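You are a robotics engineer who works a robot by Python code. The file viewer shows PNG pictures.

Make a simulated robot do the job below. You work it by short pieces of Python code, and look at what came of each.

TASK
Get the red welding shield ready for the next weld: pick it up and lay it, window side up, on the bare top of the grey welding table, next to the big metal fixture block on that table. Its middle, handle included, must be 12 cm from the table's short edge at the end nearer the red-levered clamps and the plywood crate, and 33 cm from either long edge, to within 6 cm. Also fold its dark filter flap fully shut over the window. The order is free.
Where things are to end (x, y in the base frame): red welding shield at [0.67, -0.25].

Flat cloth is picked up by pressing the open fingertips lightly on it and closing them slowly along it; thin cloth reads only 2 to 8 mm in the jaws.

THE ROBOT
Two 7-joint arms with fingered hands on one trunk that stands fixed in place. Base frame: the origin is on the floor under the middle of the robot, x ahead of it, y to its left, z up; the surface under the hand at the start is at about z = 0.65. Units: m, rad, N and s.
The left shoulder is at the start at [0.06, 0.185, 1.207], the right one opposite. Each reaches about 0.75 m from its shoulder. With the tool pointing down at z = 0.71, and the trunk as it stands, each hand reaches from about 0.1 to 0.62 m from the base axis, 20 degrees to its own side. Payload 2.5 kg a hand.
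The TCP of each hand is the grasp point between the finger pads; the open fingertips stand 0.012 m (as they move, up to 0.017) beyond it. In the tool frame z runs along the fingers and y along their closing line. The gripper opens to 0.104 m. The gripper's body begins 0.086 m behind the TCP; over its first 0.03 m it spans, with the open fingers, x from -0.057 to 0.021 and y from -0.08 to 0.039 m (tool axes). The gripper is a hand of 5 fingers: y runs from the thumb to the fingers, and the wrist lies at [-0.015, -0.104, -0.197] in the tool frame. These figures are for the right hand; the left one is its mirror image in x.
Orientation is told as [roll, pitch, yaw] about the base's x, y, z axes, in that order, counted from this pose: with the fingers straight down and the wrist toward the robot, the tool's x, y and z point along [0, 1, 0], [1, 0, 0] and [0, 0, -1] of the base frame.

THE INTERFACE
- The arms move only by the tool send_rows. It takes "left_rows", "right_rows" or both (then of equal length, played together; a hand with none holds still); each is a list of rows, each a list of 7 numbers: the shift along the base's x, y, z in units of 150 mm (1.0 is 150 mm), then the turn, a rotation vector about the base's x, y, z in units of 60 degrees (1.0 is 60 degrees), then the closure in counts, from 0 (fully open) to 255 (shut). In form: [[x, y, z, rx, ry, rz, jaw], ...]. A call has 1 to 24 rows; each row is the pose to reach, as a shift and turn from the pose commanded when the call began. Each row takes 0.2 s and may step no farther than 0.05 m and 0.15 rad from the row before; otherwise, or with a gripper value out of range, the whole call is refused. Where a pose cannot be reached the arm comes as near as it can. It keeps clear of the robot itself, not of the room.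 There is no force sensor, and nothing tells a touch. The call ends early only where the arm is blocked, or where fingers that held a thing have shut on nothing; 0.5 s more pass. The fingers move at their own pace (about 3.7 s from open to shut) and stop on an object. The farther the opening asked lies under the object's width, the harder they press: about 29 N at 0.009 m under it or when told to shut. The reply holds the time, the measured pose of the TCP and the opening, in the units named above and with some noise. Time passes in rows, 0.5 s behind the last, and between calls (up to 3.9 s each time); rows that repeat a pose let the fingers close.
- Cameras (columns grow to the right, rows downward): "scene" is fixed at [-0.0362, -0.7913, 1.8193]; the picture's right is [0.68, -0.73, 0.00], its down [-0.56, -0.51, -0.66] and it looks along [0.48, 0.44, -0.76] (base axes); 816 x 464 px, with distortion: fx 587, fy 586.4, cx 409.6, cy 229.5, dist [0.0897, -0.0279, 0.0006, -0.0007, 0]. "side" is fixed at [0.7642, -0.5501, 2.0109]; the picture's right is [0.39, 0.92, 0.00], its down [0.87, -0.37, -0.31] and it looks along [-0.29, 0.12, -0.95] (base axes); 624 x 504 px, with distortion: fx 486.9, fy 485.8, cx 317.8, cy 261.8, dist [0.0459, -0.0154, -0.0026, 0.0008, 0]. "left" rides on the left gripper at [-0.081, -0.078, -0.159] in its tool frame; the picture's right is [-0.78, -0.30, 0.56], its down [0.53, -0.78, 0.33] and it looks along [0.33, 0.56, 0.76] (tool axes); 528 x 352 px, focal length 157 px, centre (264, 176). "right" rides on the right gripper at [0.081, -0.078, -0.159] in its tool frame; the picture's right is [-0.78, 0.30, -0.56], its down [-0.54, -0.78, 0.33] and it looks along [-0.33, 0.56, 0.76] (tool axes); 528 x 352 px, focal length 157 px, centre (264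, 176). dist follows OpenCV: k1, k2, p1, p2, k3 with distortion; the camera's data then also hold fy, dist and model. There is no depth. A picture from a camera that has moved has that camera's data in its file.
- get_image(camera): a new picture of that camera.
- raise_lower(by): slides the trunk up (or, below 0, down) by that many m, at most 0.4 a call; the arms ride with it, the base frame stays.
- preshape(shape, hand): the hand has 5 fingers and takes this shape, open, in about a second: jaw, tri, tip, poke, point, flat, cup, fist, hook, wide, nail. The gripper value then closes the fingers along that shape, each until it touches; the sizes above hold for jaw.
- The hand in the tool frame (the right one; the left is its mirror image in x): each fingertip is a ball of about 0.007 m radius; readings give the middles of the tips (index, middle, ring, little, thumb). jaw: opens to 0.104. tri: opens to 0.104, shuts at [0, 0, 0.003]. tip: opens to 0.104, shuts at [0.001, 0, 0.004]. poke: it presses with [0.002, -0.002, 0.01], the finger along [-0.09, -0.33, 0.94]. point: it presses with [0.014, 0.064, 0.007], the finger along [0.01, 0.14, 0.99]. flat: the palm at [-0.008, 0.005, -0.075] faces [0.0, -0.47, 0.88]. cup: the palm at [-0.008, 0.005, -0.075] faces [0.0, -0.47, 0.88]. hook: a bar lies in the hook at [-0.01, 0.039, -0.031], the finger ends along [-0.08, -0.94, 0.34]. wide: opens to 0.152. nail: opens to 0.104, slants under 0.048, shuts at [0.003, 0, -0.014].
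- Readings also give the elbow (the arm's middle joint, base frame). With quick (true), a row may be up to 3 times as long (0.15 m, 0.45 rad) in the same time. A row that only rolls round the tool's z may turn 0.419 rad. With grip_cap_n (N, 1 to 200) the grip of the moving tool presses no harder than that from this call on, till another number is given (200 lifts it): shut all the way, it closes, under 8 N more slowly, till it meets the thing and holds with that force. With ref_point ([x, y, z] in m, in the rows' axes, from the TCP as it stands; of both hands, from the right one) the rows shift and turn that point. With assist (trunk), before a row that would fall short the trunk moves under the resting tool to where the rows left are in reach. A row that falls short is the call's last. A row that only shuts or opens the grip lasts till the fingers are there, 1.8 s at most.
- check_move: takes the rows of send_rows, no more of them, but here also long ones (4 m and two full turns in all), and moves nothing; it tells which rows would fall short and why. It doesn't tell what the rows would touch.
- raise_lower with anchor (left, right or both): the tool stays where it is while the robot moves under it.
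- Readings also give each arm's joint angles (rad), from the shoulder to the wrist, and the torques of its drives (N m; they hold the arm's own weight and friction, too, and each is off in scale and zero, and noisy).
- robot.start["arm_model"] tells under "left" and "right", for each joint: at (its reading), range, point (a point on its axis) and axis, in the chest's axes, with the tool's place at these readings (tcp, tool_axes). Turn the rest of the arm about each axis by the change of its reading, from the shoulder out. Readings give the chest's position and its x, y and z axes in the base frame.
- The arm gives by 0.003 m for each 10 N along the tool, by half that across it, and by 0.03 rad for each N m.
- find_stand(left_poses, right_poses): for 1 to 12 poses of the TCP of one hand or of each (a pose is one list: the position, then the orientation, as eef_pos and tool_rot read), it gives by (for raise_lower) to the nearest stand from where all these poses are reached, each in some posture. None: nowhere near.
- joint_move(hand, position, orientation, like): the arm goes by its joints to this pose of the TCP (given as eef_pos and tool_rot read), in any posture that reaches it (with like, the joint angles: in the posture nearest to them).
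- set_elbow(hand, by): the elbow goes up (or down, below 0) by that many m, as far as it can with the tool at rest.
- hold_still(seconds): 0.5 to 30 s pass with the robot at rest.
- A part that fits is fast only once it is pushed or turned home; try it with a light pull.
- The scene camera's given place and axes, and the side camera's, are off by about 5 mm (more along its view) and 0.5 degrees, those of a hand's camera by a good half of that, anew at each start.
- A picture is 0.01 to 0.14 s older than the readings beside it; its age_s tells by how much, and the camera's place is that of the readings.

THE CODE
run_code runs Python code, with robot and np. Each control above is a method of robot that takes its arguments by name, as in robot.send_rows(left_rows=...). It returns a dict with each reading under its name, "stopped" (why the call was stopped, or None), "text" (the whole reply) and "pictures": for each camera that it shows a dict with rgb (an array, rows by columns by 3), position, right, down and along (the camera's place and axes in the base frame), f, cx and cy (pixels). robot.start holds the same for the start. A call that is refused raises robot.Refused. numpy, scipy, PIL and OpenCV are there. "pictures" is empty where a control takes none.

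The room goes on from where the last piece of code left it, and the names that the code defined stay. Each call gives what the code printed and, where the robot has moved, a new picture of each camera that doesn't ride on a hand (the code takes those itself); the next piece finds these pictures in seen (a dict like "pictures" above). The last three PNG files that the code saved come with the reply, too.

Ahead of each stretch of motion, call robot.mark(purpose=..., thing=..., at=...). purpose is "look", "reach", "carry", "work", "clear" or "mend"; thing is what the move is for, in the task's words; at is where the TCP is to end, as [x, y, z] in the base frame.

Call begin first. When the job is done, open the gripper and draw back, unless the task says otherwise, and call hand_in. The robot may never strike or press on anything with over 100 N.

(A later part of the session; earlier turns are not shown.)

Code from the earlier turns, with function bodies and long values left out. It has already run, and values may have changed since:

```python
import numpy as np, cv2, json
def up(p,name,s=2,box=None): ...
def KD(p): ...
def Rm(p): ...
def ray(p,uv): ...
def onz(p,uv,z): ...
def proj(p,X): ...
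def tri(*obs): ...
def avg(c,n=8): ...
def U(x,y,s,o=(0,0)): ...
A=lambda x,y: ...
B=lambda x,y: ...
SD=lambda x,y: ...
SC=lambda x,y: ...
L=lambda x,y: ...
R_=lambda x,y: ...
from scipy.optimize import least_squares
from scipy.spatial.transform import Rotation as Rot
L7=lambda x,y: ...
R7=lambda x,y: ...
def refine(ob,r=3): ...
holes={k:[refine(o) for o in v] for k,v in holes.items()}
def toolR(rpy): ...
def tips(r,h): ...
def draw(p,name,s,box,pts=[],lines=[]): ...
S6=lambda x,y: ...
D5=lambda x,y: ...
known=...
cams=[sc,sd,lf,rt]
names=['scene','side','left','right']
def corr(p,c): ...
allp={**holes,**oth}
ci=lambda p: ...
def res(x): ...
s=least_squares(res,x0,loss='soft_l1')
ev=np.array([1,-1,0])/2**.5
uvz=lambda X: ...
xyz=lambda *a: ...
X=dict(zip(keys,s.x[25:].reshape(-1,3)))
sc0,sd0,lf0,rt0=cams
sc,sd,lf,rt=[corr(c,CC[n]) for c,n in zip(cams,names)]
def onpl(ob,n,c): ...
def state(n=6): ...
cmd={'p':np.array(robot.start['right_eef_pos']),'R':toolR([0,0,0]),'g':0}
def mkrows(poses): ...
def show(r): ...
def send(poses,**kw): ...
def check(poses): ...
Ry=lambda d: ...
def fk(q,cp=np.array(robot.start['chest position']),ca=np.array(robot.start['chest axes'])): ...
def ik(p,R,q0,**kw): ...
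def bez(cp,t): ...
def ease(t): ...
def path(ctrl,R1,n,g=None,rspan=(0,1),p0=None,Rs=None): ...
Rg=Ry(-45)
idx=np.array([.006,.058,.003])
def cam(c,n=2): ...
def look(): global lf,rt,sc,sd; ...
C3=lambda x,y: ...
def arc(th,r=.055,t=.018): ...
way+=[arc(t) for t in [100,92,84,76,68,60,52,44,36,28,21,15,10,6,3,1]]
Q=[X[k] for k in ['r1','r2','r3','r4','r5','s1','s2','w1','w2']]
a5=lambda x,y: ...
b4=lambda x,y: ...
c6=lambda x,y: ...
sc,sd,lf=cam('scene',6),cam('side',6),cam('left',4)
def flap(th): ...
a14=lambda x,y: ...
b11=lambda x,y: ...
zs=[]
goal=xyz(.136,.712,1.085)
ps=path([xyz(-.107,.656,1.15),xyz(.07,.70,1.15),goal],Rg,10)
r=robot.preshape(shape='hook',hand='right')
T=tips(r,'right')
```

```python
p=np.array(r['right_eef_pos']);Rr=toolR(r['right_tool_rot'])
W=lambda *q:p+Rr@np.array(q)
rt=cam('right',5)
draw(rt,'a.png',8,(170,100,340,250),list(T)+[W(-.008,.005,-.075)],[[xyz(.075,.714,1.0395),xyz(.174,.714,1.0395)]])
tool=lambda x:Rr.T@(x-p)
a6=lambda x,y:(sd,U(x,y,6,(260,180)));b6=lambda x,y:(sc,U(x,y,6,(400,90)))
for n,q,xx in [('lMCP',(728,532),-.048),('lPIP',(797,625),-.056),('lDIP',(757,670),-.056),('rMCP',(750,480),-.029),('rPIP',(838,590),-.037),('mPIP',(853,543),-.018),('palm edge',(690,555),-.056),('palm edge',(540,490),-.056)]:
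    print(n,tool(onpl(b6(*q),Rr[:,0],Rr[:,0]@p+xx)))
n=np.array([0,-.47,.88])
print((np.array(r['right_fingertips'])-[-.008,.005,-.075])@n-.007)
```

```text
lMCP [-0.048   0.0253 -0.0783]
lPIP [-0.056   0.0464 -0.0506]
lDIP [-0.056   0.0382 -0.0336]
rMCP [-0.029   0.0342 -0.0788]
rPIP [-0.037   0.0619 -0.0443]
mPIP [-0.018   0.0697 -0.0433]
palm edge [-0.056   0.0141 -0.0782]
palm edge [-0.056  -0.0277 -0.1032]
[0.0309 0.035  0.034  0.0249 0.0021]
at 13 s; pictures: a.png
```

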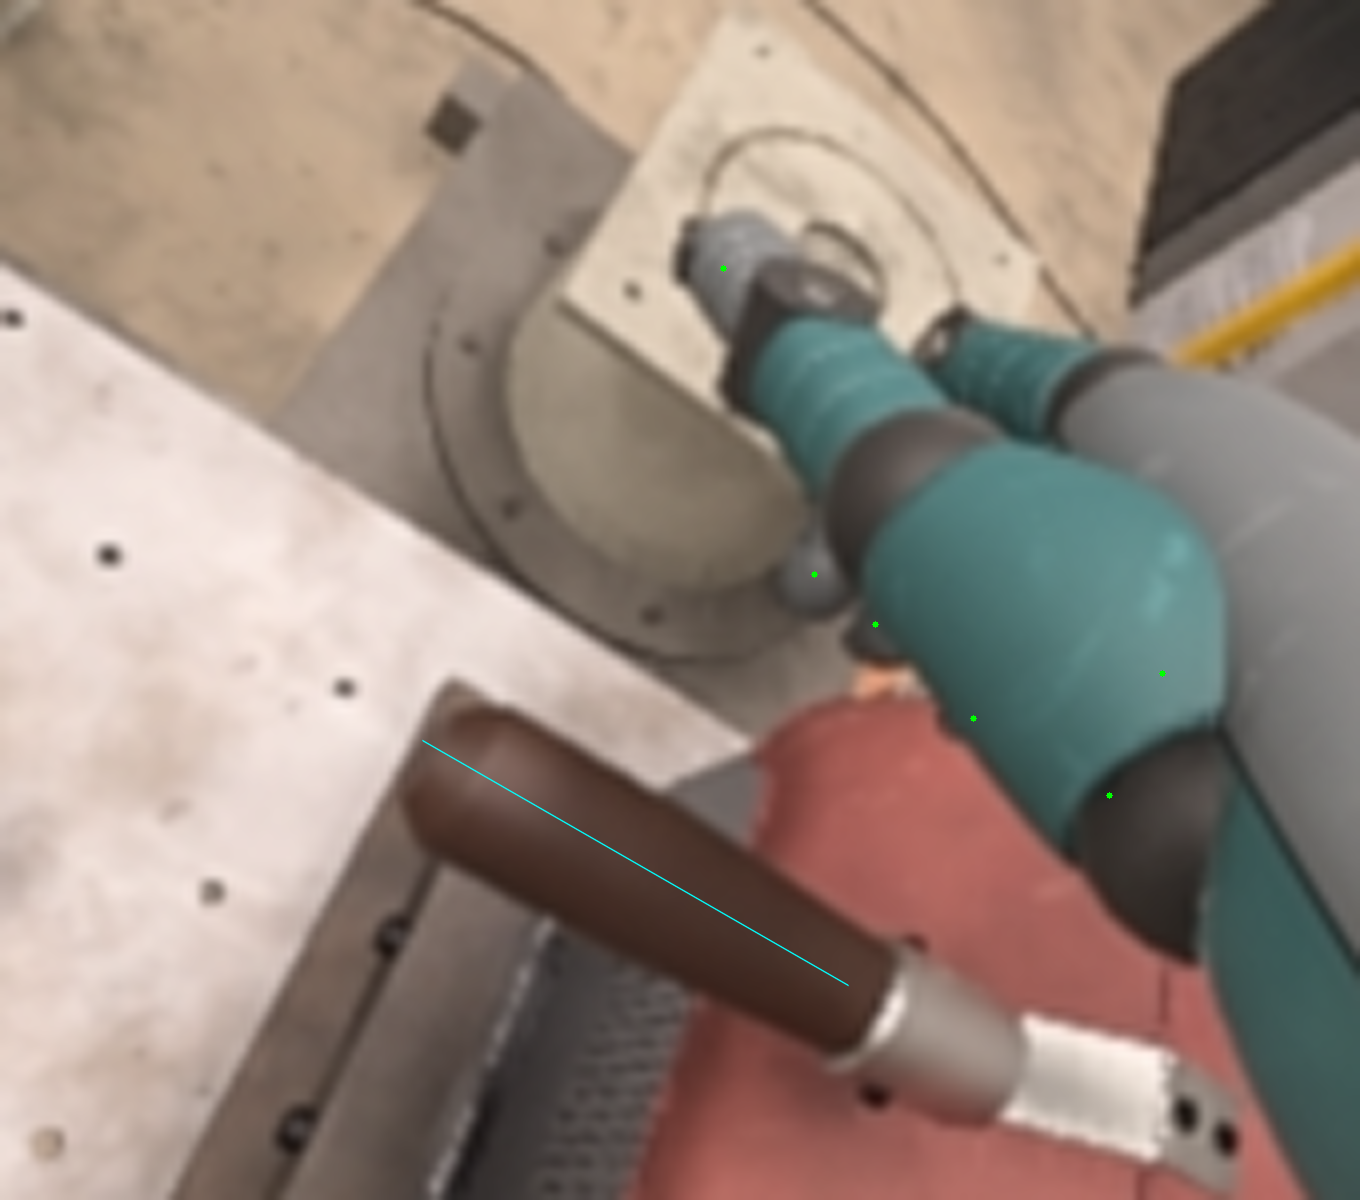

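```python
rraw=robot.get_image(camera='right')['pictures']['right']
offp=Rr.T@(rraw['position']-p);offR=Rm(rraw)@Rr;print(offp,offR)
def mk(pos,rot):
    q=dict(rraw);R=toolR(rot);q['position']=np.array(pos)+R@offp;q['right'],q['down'],q['along']=offR@R.T;return q
v2=mk([0.3136,-0.6138,1.2137],[0.004,0.002,-0.787]);v3=mk([0.3859,-0.5371,1.0941],[0.004,0.002,-0.788]);v4=rraw
all2={k:list(v) for k,v in allp.items()}
for k,q in dict(r1=(257,436),r2=(333,350),r3=(391,283),r4=(406,511),s1=(199,268),s2=(175,254),bolt3=(519,731),bolt4=(504,677),bolt5=(563,525),bolt6=(594,517),h11=(351,805),h12=(457,829)).items(): all2[k].append((v2,U(*q,3,(60,40))))
for k,q in dict(s1=(255,168),s2=(204,133),r1=(423,596),r3=(611,203)).items(): all2[k].append((v3,U(*q,6,(160,100))))
all2['fs1']=[(sd0,U(953,572,6,(160,200))),(lf0,U(1125,502,7,(310,0))),(sc0,U(610,313,5,(370,180)))]
for k,q in dict(fs1=(876,1096),s2=(1186,1112),s1=(1226,1138),h6=(110,555),h7=(345,688),h8=(212,892),h5=(12,318)).items(): all2[k].append((v4,U(*q,8,(170,100))))
known2=known+[(T[0],(v4,U(813,578,8,(170,100)))),(T[4],(sd0,U(654,945,6,(260,180)))),(T[3],(sc0,U(703,665,6,(400,90))))]
views=[(sc0,0),(sd0,1),(lf0,2),(rt0,3),(v2,3),(v3,3),(v4,3)];keys2=list(all2)
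def res2(x):
    C=x[:24].reshape(4,6);zt=x[24];Xs=x[25:].reshape(-1,3);q={id(c):corr(c,C[i]) for c,i in views};r=[]
    for i in range(4):
        s=1 if i<2 else .6
        r+=list(C[i,:3]/(np.array([.004,.004,.007])*s))+list(C[i,3:]/(.007*s))
    for k,Xk in zip(keys2,Xs):
        for p_,uv in all2[k]: r+=list((proj(q[id(p_)],Xk)[0]-uv)/(.3 if k in holes else .45))
        if k in holes: r.append((Xk[2]-zt)/.001)
    for Xk,(p_,uv) in known2: r+=list((proj(q[id(p_)],Xk)[0]-uv)/1.0)
    return np.array(r)
s2=least_squares(res2,np.r_[s.x,xyz(.064,.698,1.038)],loss='soft_l1');CC=dict(zip(names,s2.x[:24].reshape(4,6)));print(CC,s2.x[24],np.sqrt(np.mean(res2(s2.x)**2)))
Xo=X;X=dict(zip(keys2,s2.x[25:].reshape(-1,3)))
for k in ['s1','s2','r1','r2','r3','r4','r5','fs1','h1','h5','wr_head','pl1','b1']: print(k,uvz(X[k]))
scA,sdA,lfA,rtA=[corr(c,CC[n]) for c,n in zip(cams,names)]
look()
# handle axis/radius from silhouettes
edges=[(rt,U(*q,8,(170,100))) for q in [(540,722),(700,812),(870,932),(450,862),(620,948),(810,1043)]]+[(sdA,U(*q,6,(160,200))) for q in [(1000,599),(1200,667),(980,667),(1185,750)]]+[(lfA,U(*q,7,(310,0))) for q in [(700,482),(1040,422),(680,581),(1030,520)]]+[(scA,U(*q,5,(370,180))) for q in [(579,110),(657,100),(611,255),(685,245)]]
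def hres(x):
    a=xyz(.075,x[0],x[1]);b=xyz(.165,x[2],x[3]);d0=(b-a)/np.linalg.norm(b-a);o_=[]
    for ob in edges:
        o,d=ray(*ob);n=np.cross(d,d0);n/=np.linalg.norm(n);t=np.linalg.lstsq(np.c_[d0,-d],o-a,rcond=None)[0][0]/.09
        o_.append(abs((o-a)@n)-(x[4]+(x[5]-x[4])*t))
    return o_
h=least_squares(hres,[.713,1.039,.713,1.039,.012,.0145]);print(h.x,h.fun)
```

```text
[ 0.0802 -0.0764 -0.1585] [[-0.7762  0.2968 -0.5562]
 [-0.5347 -0.7773  0.3315]
 [-0.3341  0.5547  0.762 ]]
{'scene': array([-0.0013,  0.0013,  0.0138, -0.0082,  0.0031, -0.0067]), 'side': array([-0.0035, -0.0014,  0.0028, -0.0011, -0.0074, -0.0001]), 'left': array([ 0.0049, -0.0006, -0.0044, -0.0041, -0.003 , -0.0014]), 'right': array([-0.0007,  0.004 , -0.0035,  0.0031, -0.0013, -0.0002])} 0.6550379137027369 0.4680662980046552
s1 [0.0006 0.712  1.071 ]
s2 [0.0128 0.7122 1.0709]
r1 [-0.0763  0.6462  1.0676]
r2 [-0.0764  0.7118  1.0678]
r3 [-0.0762  0.7775  1.0674]
r4 [-0.1636  0.646   1.0664]
r5 [-0.1637  0.7777  1.0667]
fs1 [0.0642 0.696  1.0401]
h1 [0.3596 0.3565 0.6552]
h5 [0.3609 0.9533 0.6552]
wr_head [0.2492 0.7282 0.6824]
pl1 [0.1041 0.4986 0.6704]
b1 [0.0349 0.5812 0.9639]
[0.7122 1.0409 0.7111 1.042  0.0123 0.0144] [ 0.      0.0017 -0.0005 -0.0001  0.0001  0.0001 -0.0003  0.0001 -0.0007 -0.0006 -0.0004  0.      0.0006  0.0004 -0.0004 -0.0001 -0.0002  0.0004]
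at 13 s; pictures: none, as the robot has not moved
```

```python
r8=lambda x,y:(rt,U(x,y,8,(170,100)))
for v in [[a6(649,778),r8(925,500)],[a6(656,892),r8(795,335)],[a6(654,945),r8(735,265)],[a6(520,935),r8(950,355)],[a6(556,822),r8(1120,415)]]:
    x,e=tri(*v);print(tool(x),e)
print(tool(xyz(.174,.7111,1.042)))
r_=check([(xyz(.15,.718,1.03),Rg,0),(xyz(.15,.70,.987),Rg,0)])
```

```text
[ 0.0278  0.0074 -0.0712] [0.001, 0.001]
[ 0.042   0.035  -0.0527] [0.001, 0.001]
[ 0.0488  0.0488 -0.0429] [0.0007, 0.0007]
[ 0.0116  0.0618 -0.0437] [0.002, 0.002]
[ 0.008   0.032  -0.0773] [0.0002, 0.0002]
[0.0374 0.0024 0.0455]
every row is in reach
right fingertips at the last pose, as now bent (base frame): [[0.63, -0.405, 1.002], [0.62, -0.421, 0.996], [0.602, -0.429, 1.002], [0.582, -0.436, 1.016], [0.669, -0.386, 1.029]]
at 13 s; pictures: scene, side
```

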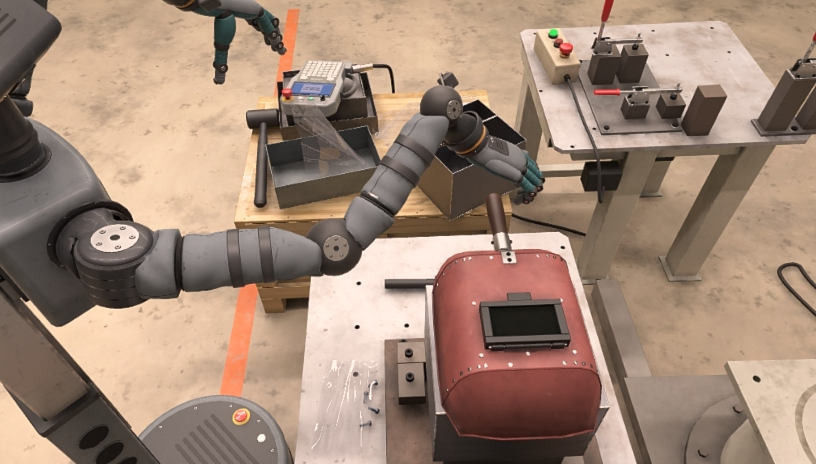

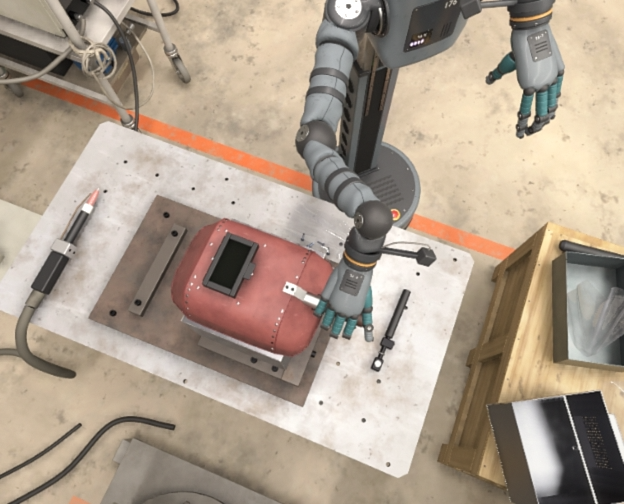

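```python
off=xyz(0,.002,-.0015)
rel=[(.138,.001,.040),(.141,-.002,.028),(.144,-.004,.012),(.146,-.005,-.005),(.147,-.005,-.020),(.147,-.004,-.032),(.147,-.001,-.042),(.147,.004,-.049),(.147,.009,-.052),(.147,.013,-.053),(.147,.015,-.053)]
ps=[(xyz(u,.7117-y,1.0413+z)+off,Rg,0) for u,y,z in rel]
robot.mark(purpose='reach',thing='handle of the red welding shield',at=list(map(float,ps[-1][0])))
r=send(ps);tq0=np.array(r['right_joint torques']);r_open=r
look();T=tips(r,'right');print(uvz(T))
Q=[X[k] for k in ['r1','r2','r3','r4','r5','s1','s2','fs1']]
draw(sd,'a.png',6,(240,200,420,380),list(T)+Q);draw(sc,'b.png',6,(400,120,590,310),list(T)+Q);draw(lf,'c.png',7,(340,0,528,170),list(T)+Q)
```

```text
stopped None t 15.5
uvz [0.1486 0.6966 0.9875] cmd [0.147  0.6987 0.9868]
right_eef_pos [0.5976, -0.3875, 0.9875]
right_tool_rot [0.002, 0.002, -0.788]
right_gripper_width 0.0401
right_shape hook
right_fingertips [[0.0074, 0.0336, -0.016], [-0.0092, 0.0371, -0.0096], [-0.0284, 0.0318, -0.0148], [-0.0464, 0.0216, -0.0297], [0.049, 0.0488, -0.0413]]
right_joint angles [1.094, 0.675, -0.667, 1.096, 0.438, -1.468, 0.888]
right_joint torques [14.9, 2.97, 2.12, 4.42, -0.5, 0.57, 0.03]
right_elbow [0.263, -0.3448, 1.1215]
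chest position [0.0046, -0.0019, 1.2065]
[[0.1558 0.7302 1.0034]
 [0.1392 0.7337 0.997 ]
 [0.1201 0.7283 1.0022]
 [0.102  0.7181 1.0171]
 [0.1974 0.7456 1.0288]]
at 16 s; pictures: scene, side, a.png, b.png, c.png
```

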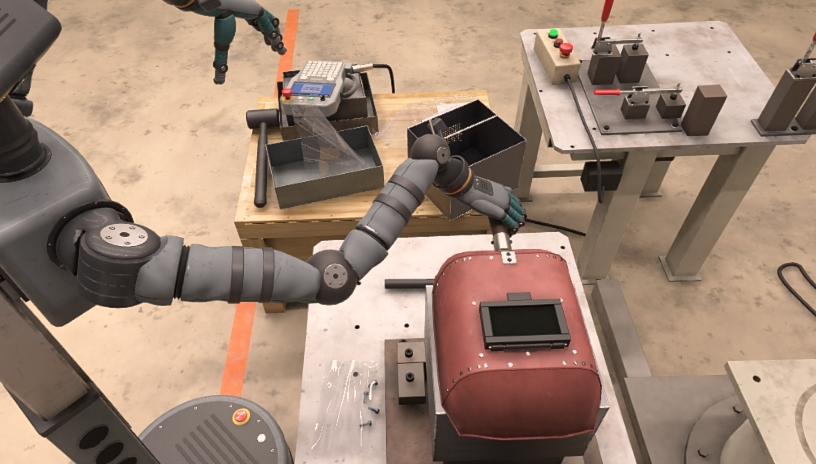

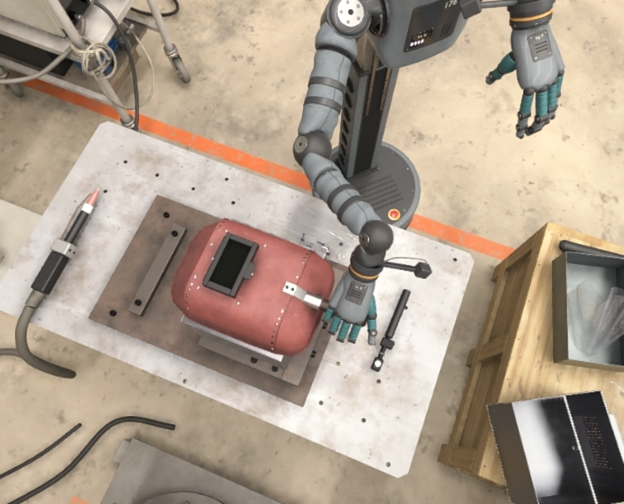

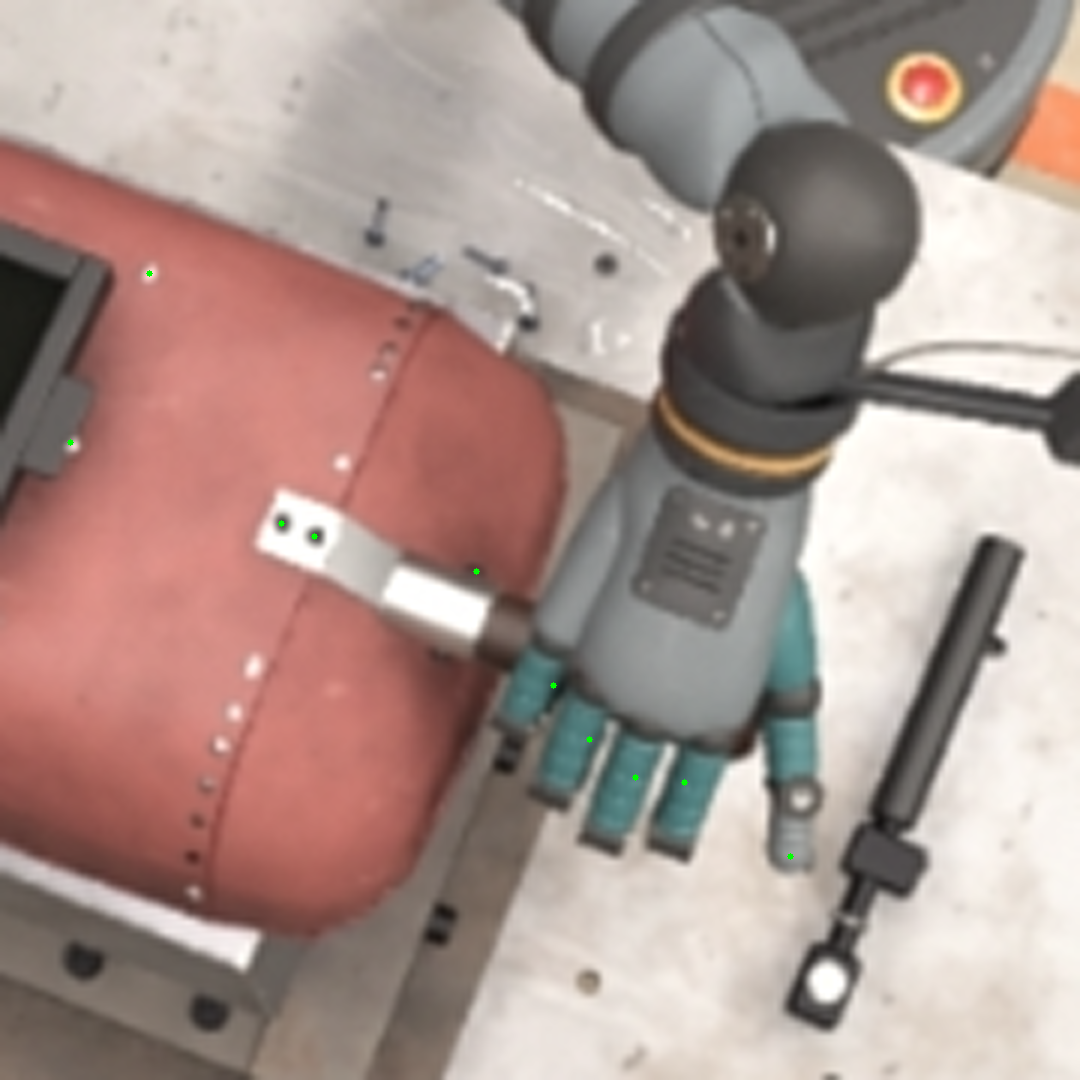

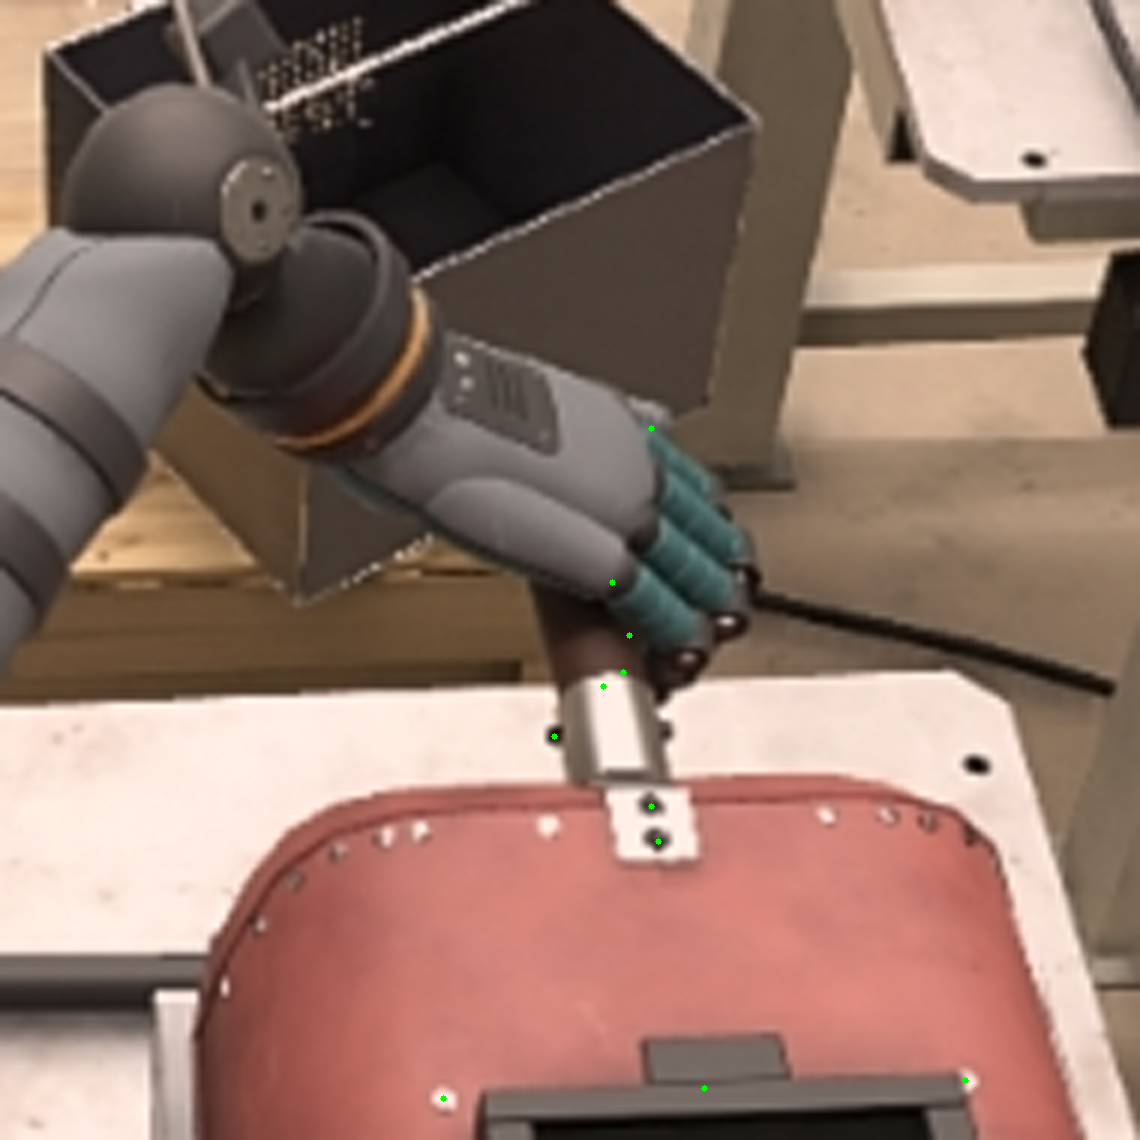

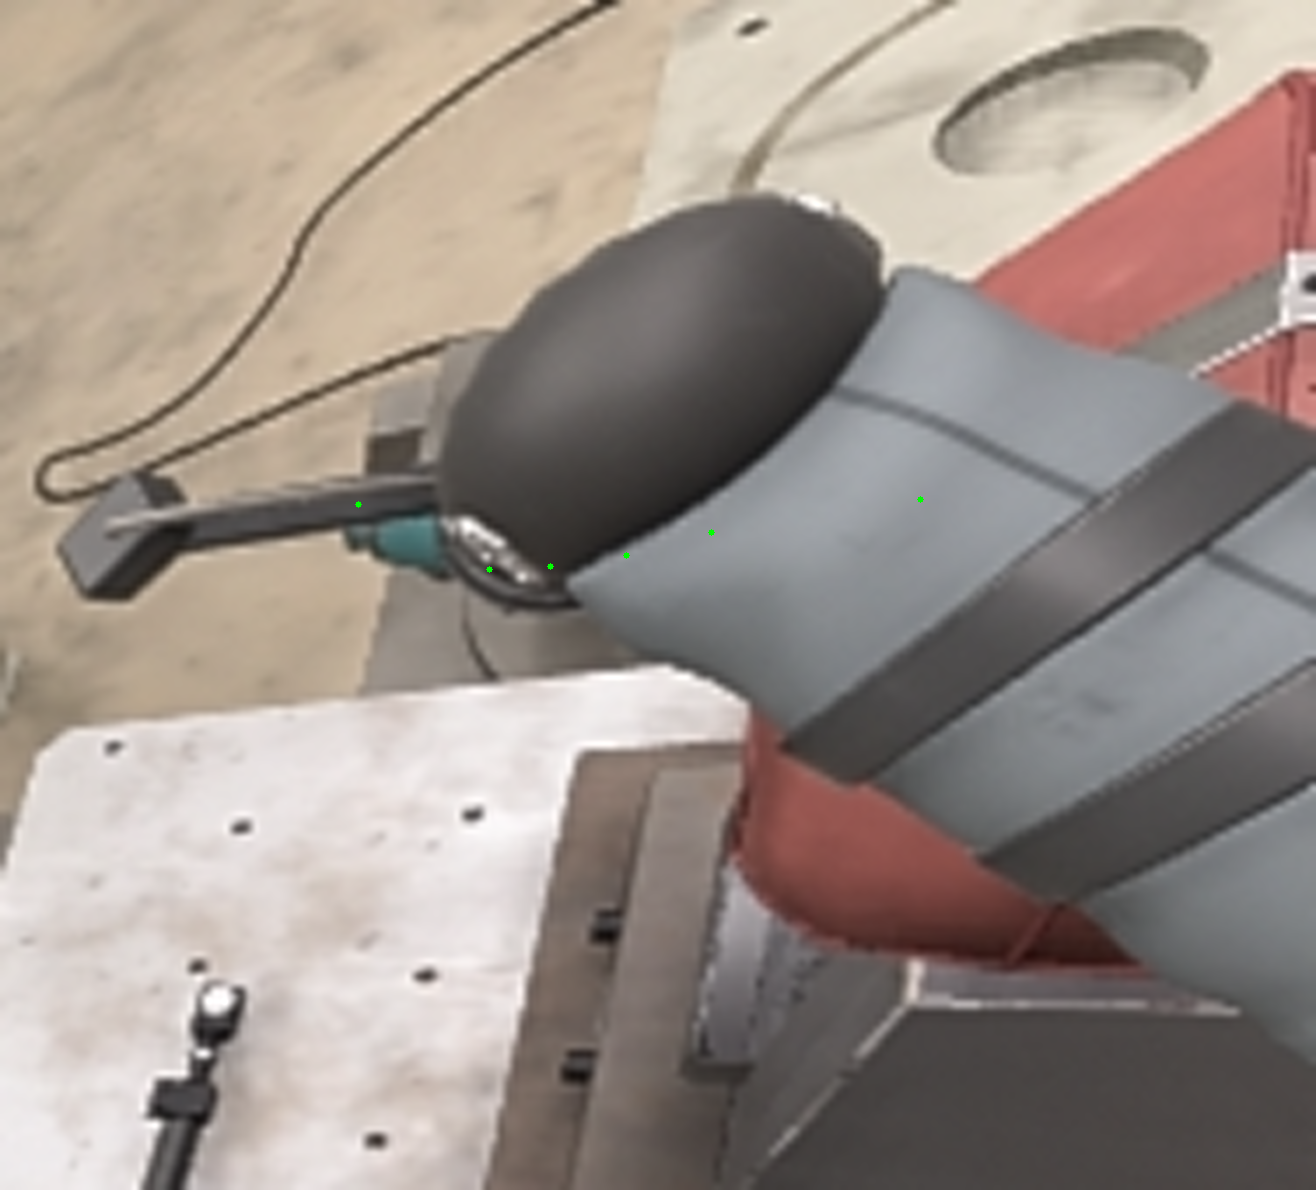

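```python
robot.mark(purpose='reach',thing='handle of the red welding shield',at=list(map(float,cmd['p'])))
r=send([(cmd['p'],Rg,255)])
look();T=tips(r,'right');print(uvz(T))
draw(sd,'a.png',5,(160,190,420,380),list(T)+Q);draw(sc,'b.png',4,(390,140,640,464),list(T)+Q);draw(rt,'c.png',4,(140,80,440,340),list(T)+Q)
```

```text
stopped None t 18.2
uvz [0.1492 0.6949 0.9874] cmd [0.147  0.6987 0.9868]
right_eef_pos [0.5969, -0.3859, 0.9874]
right_tool_rot [0.019, 0.002, -0.781]
right_gripper_width 0.0173
right_shape hook
right_fingertips [[0.0076, 0.0069, -0.0379], [-0.01, 0.0051, -0.0384], [-0.0268, 0.0037, -0.0388], [-0.0451, 0.0111, -0.0387], [0.0505, 0.0482, -0.0422]]
right_joint angles [1.084, 0.686, -0.658, 1.119, 0.447, -1.464, 0.894]
right_joint torques [16.23, 4.2, 2.53, 5.09, -0.89, 0.42, -0.12]
right_elbow [0.2602, -0.3458, 1.1203]
chest position [0.0049, -0.0025, 1.2065]
[[0.1561 0.7019 1.0254]
 [0.1385 0.7002 1.0256]
 [0.1217 0.6988 1.0257]
 [0.1034 0.7063 1.0252]
 [0.1991 0.743  1.0305]]
at 18 s; pictures: scene, side, a.png, b.png, c.png
```

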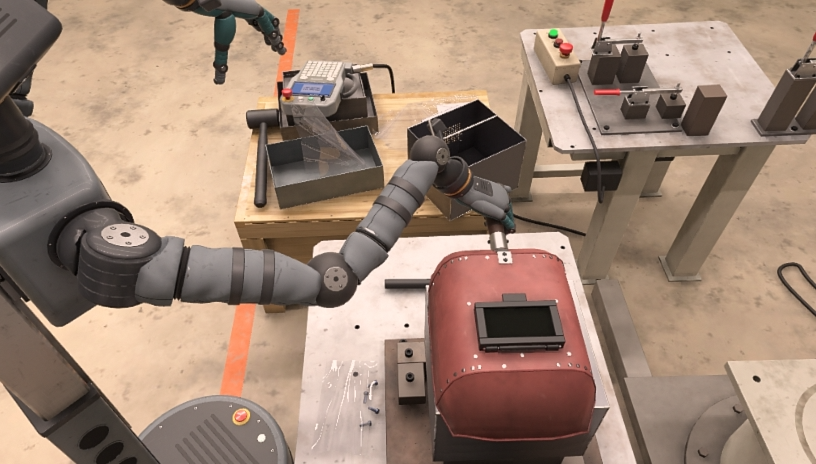

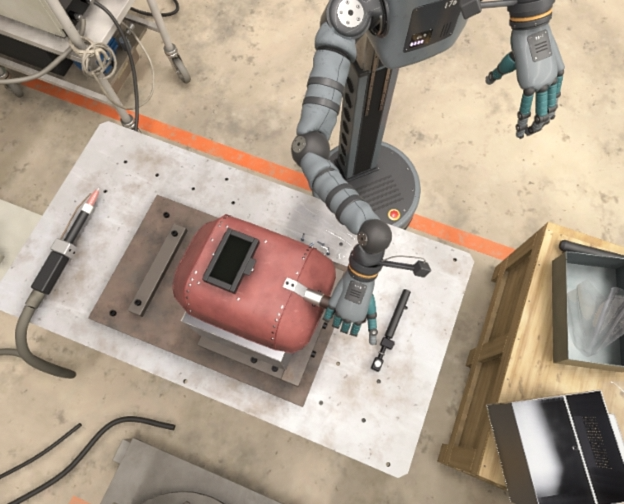

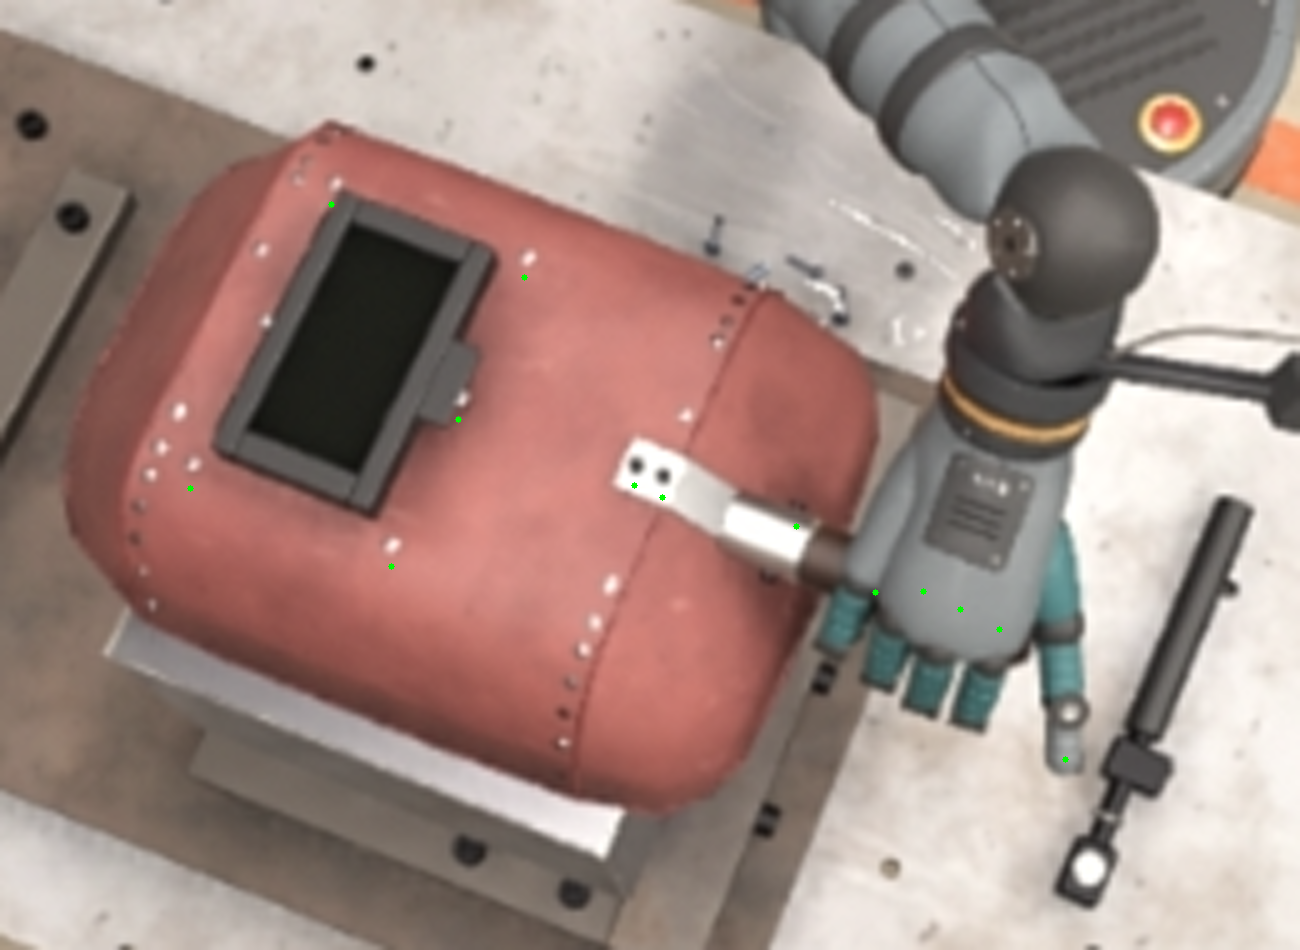

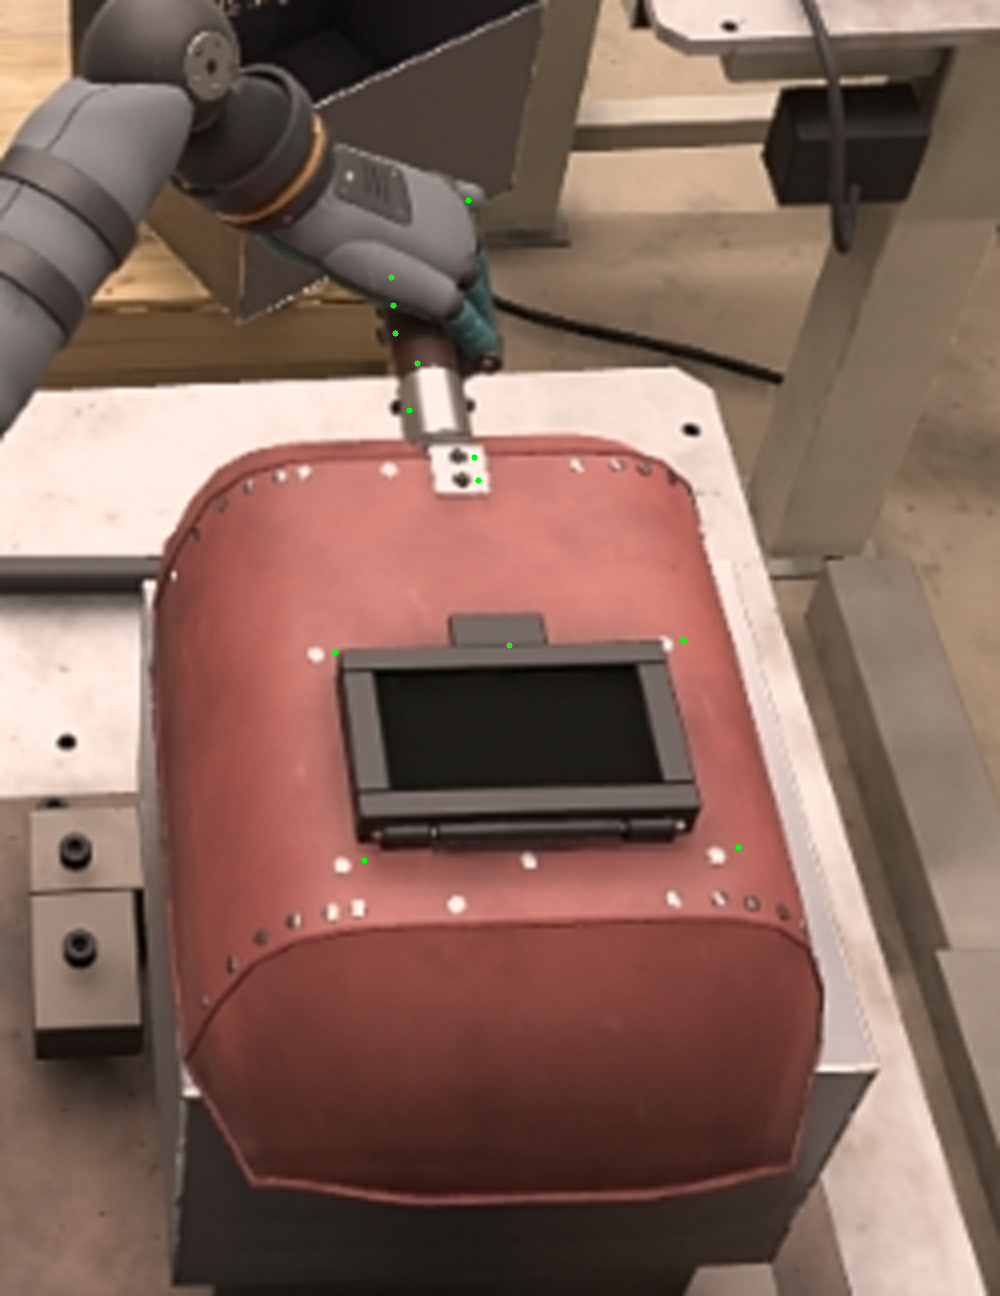

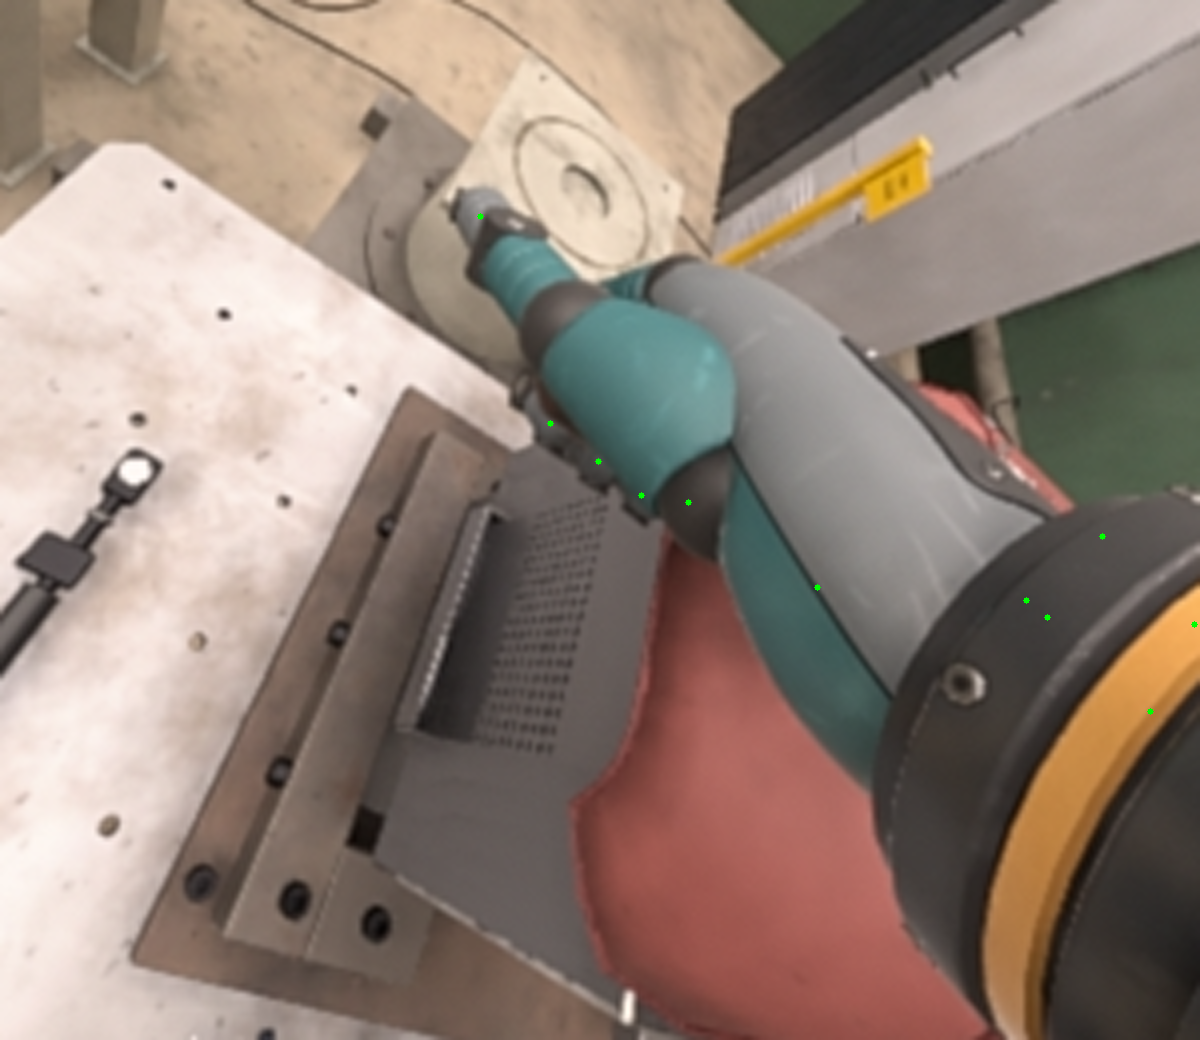

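```python
R1=Rot.from_rotvec(-ev*np.radians(2)).as_matrix()@Rg
goal=cmd['p']+xyz(0,0,.055)
robot.mark(purpose='carry',thing='red welding shield',at=list(map(float,goal)))
r=send(path([goal],R1,8))
look();T=tips(r,'right');print(uvz(T))
draw(sd,'a.png',5,(150,180,410,380));draw(sc,'b.png',4,(400,110,650,464));draw(rt,'c.png',4,(140,80,440,340))
```

```text
stopped None t 21.0
uvz [0.1485 0.6957 1.0411] cmd [0.147  0.6987 1.0418]
right_eef_pos [0.5969, -0.3869, 1.0411]
right_tool_rot [-0.037, 0.001, -0.784]
right_gripper_width 0.014
right_shape hook
right_fingertips [[0.0074, 0.0028, -0.0422], [-0.0106, -0.0009, -0.0415], [-0.0266, -0.0013, -0.0406], [-0.045, 0.0073, -0.0378], [0.0535, 0.0469, -0.0419]]
right_joint angles [1.248, 0.665, -0.717, 1.072, 0.459, -1.585, 0.829]
right_joint torques [18.28, 2.96, 1.93, 5.26, -1.29, 0.32, -0.54]
right_elbow [0.275, -0.3391, 1.1506]
chest position [0.0056, -0.0026, 1.2071]
[[0.1575 0.6985 1.083 ]
 [0.1394 0.6948 1.083 ]
 [0.1234 0.6944 1.0827]
 [0.1049 0.7031 1.0805]
 [0.2036 0.7425 1.0809]]
at 21 s; pictures: scene, side, a.png, b.png, c.png
```

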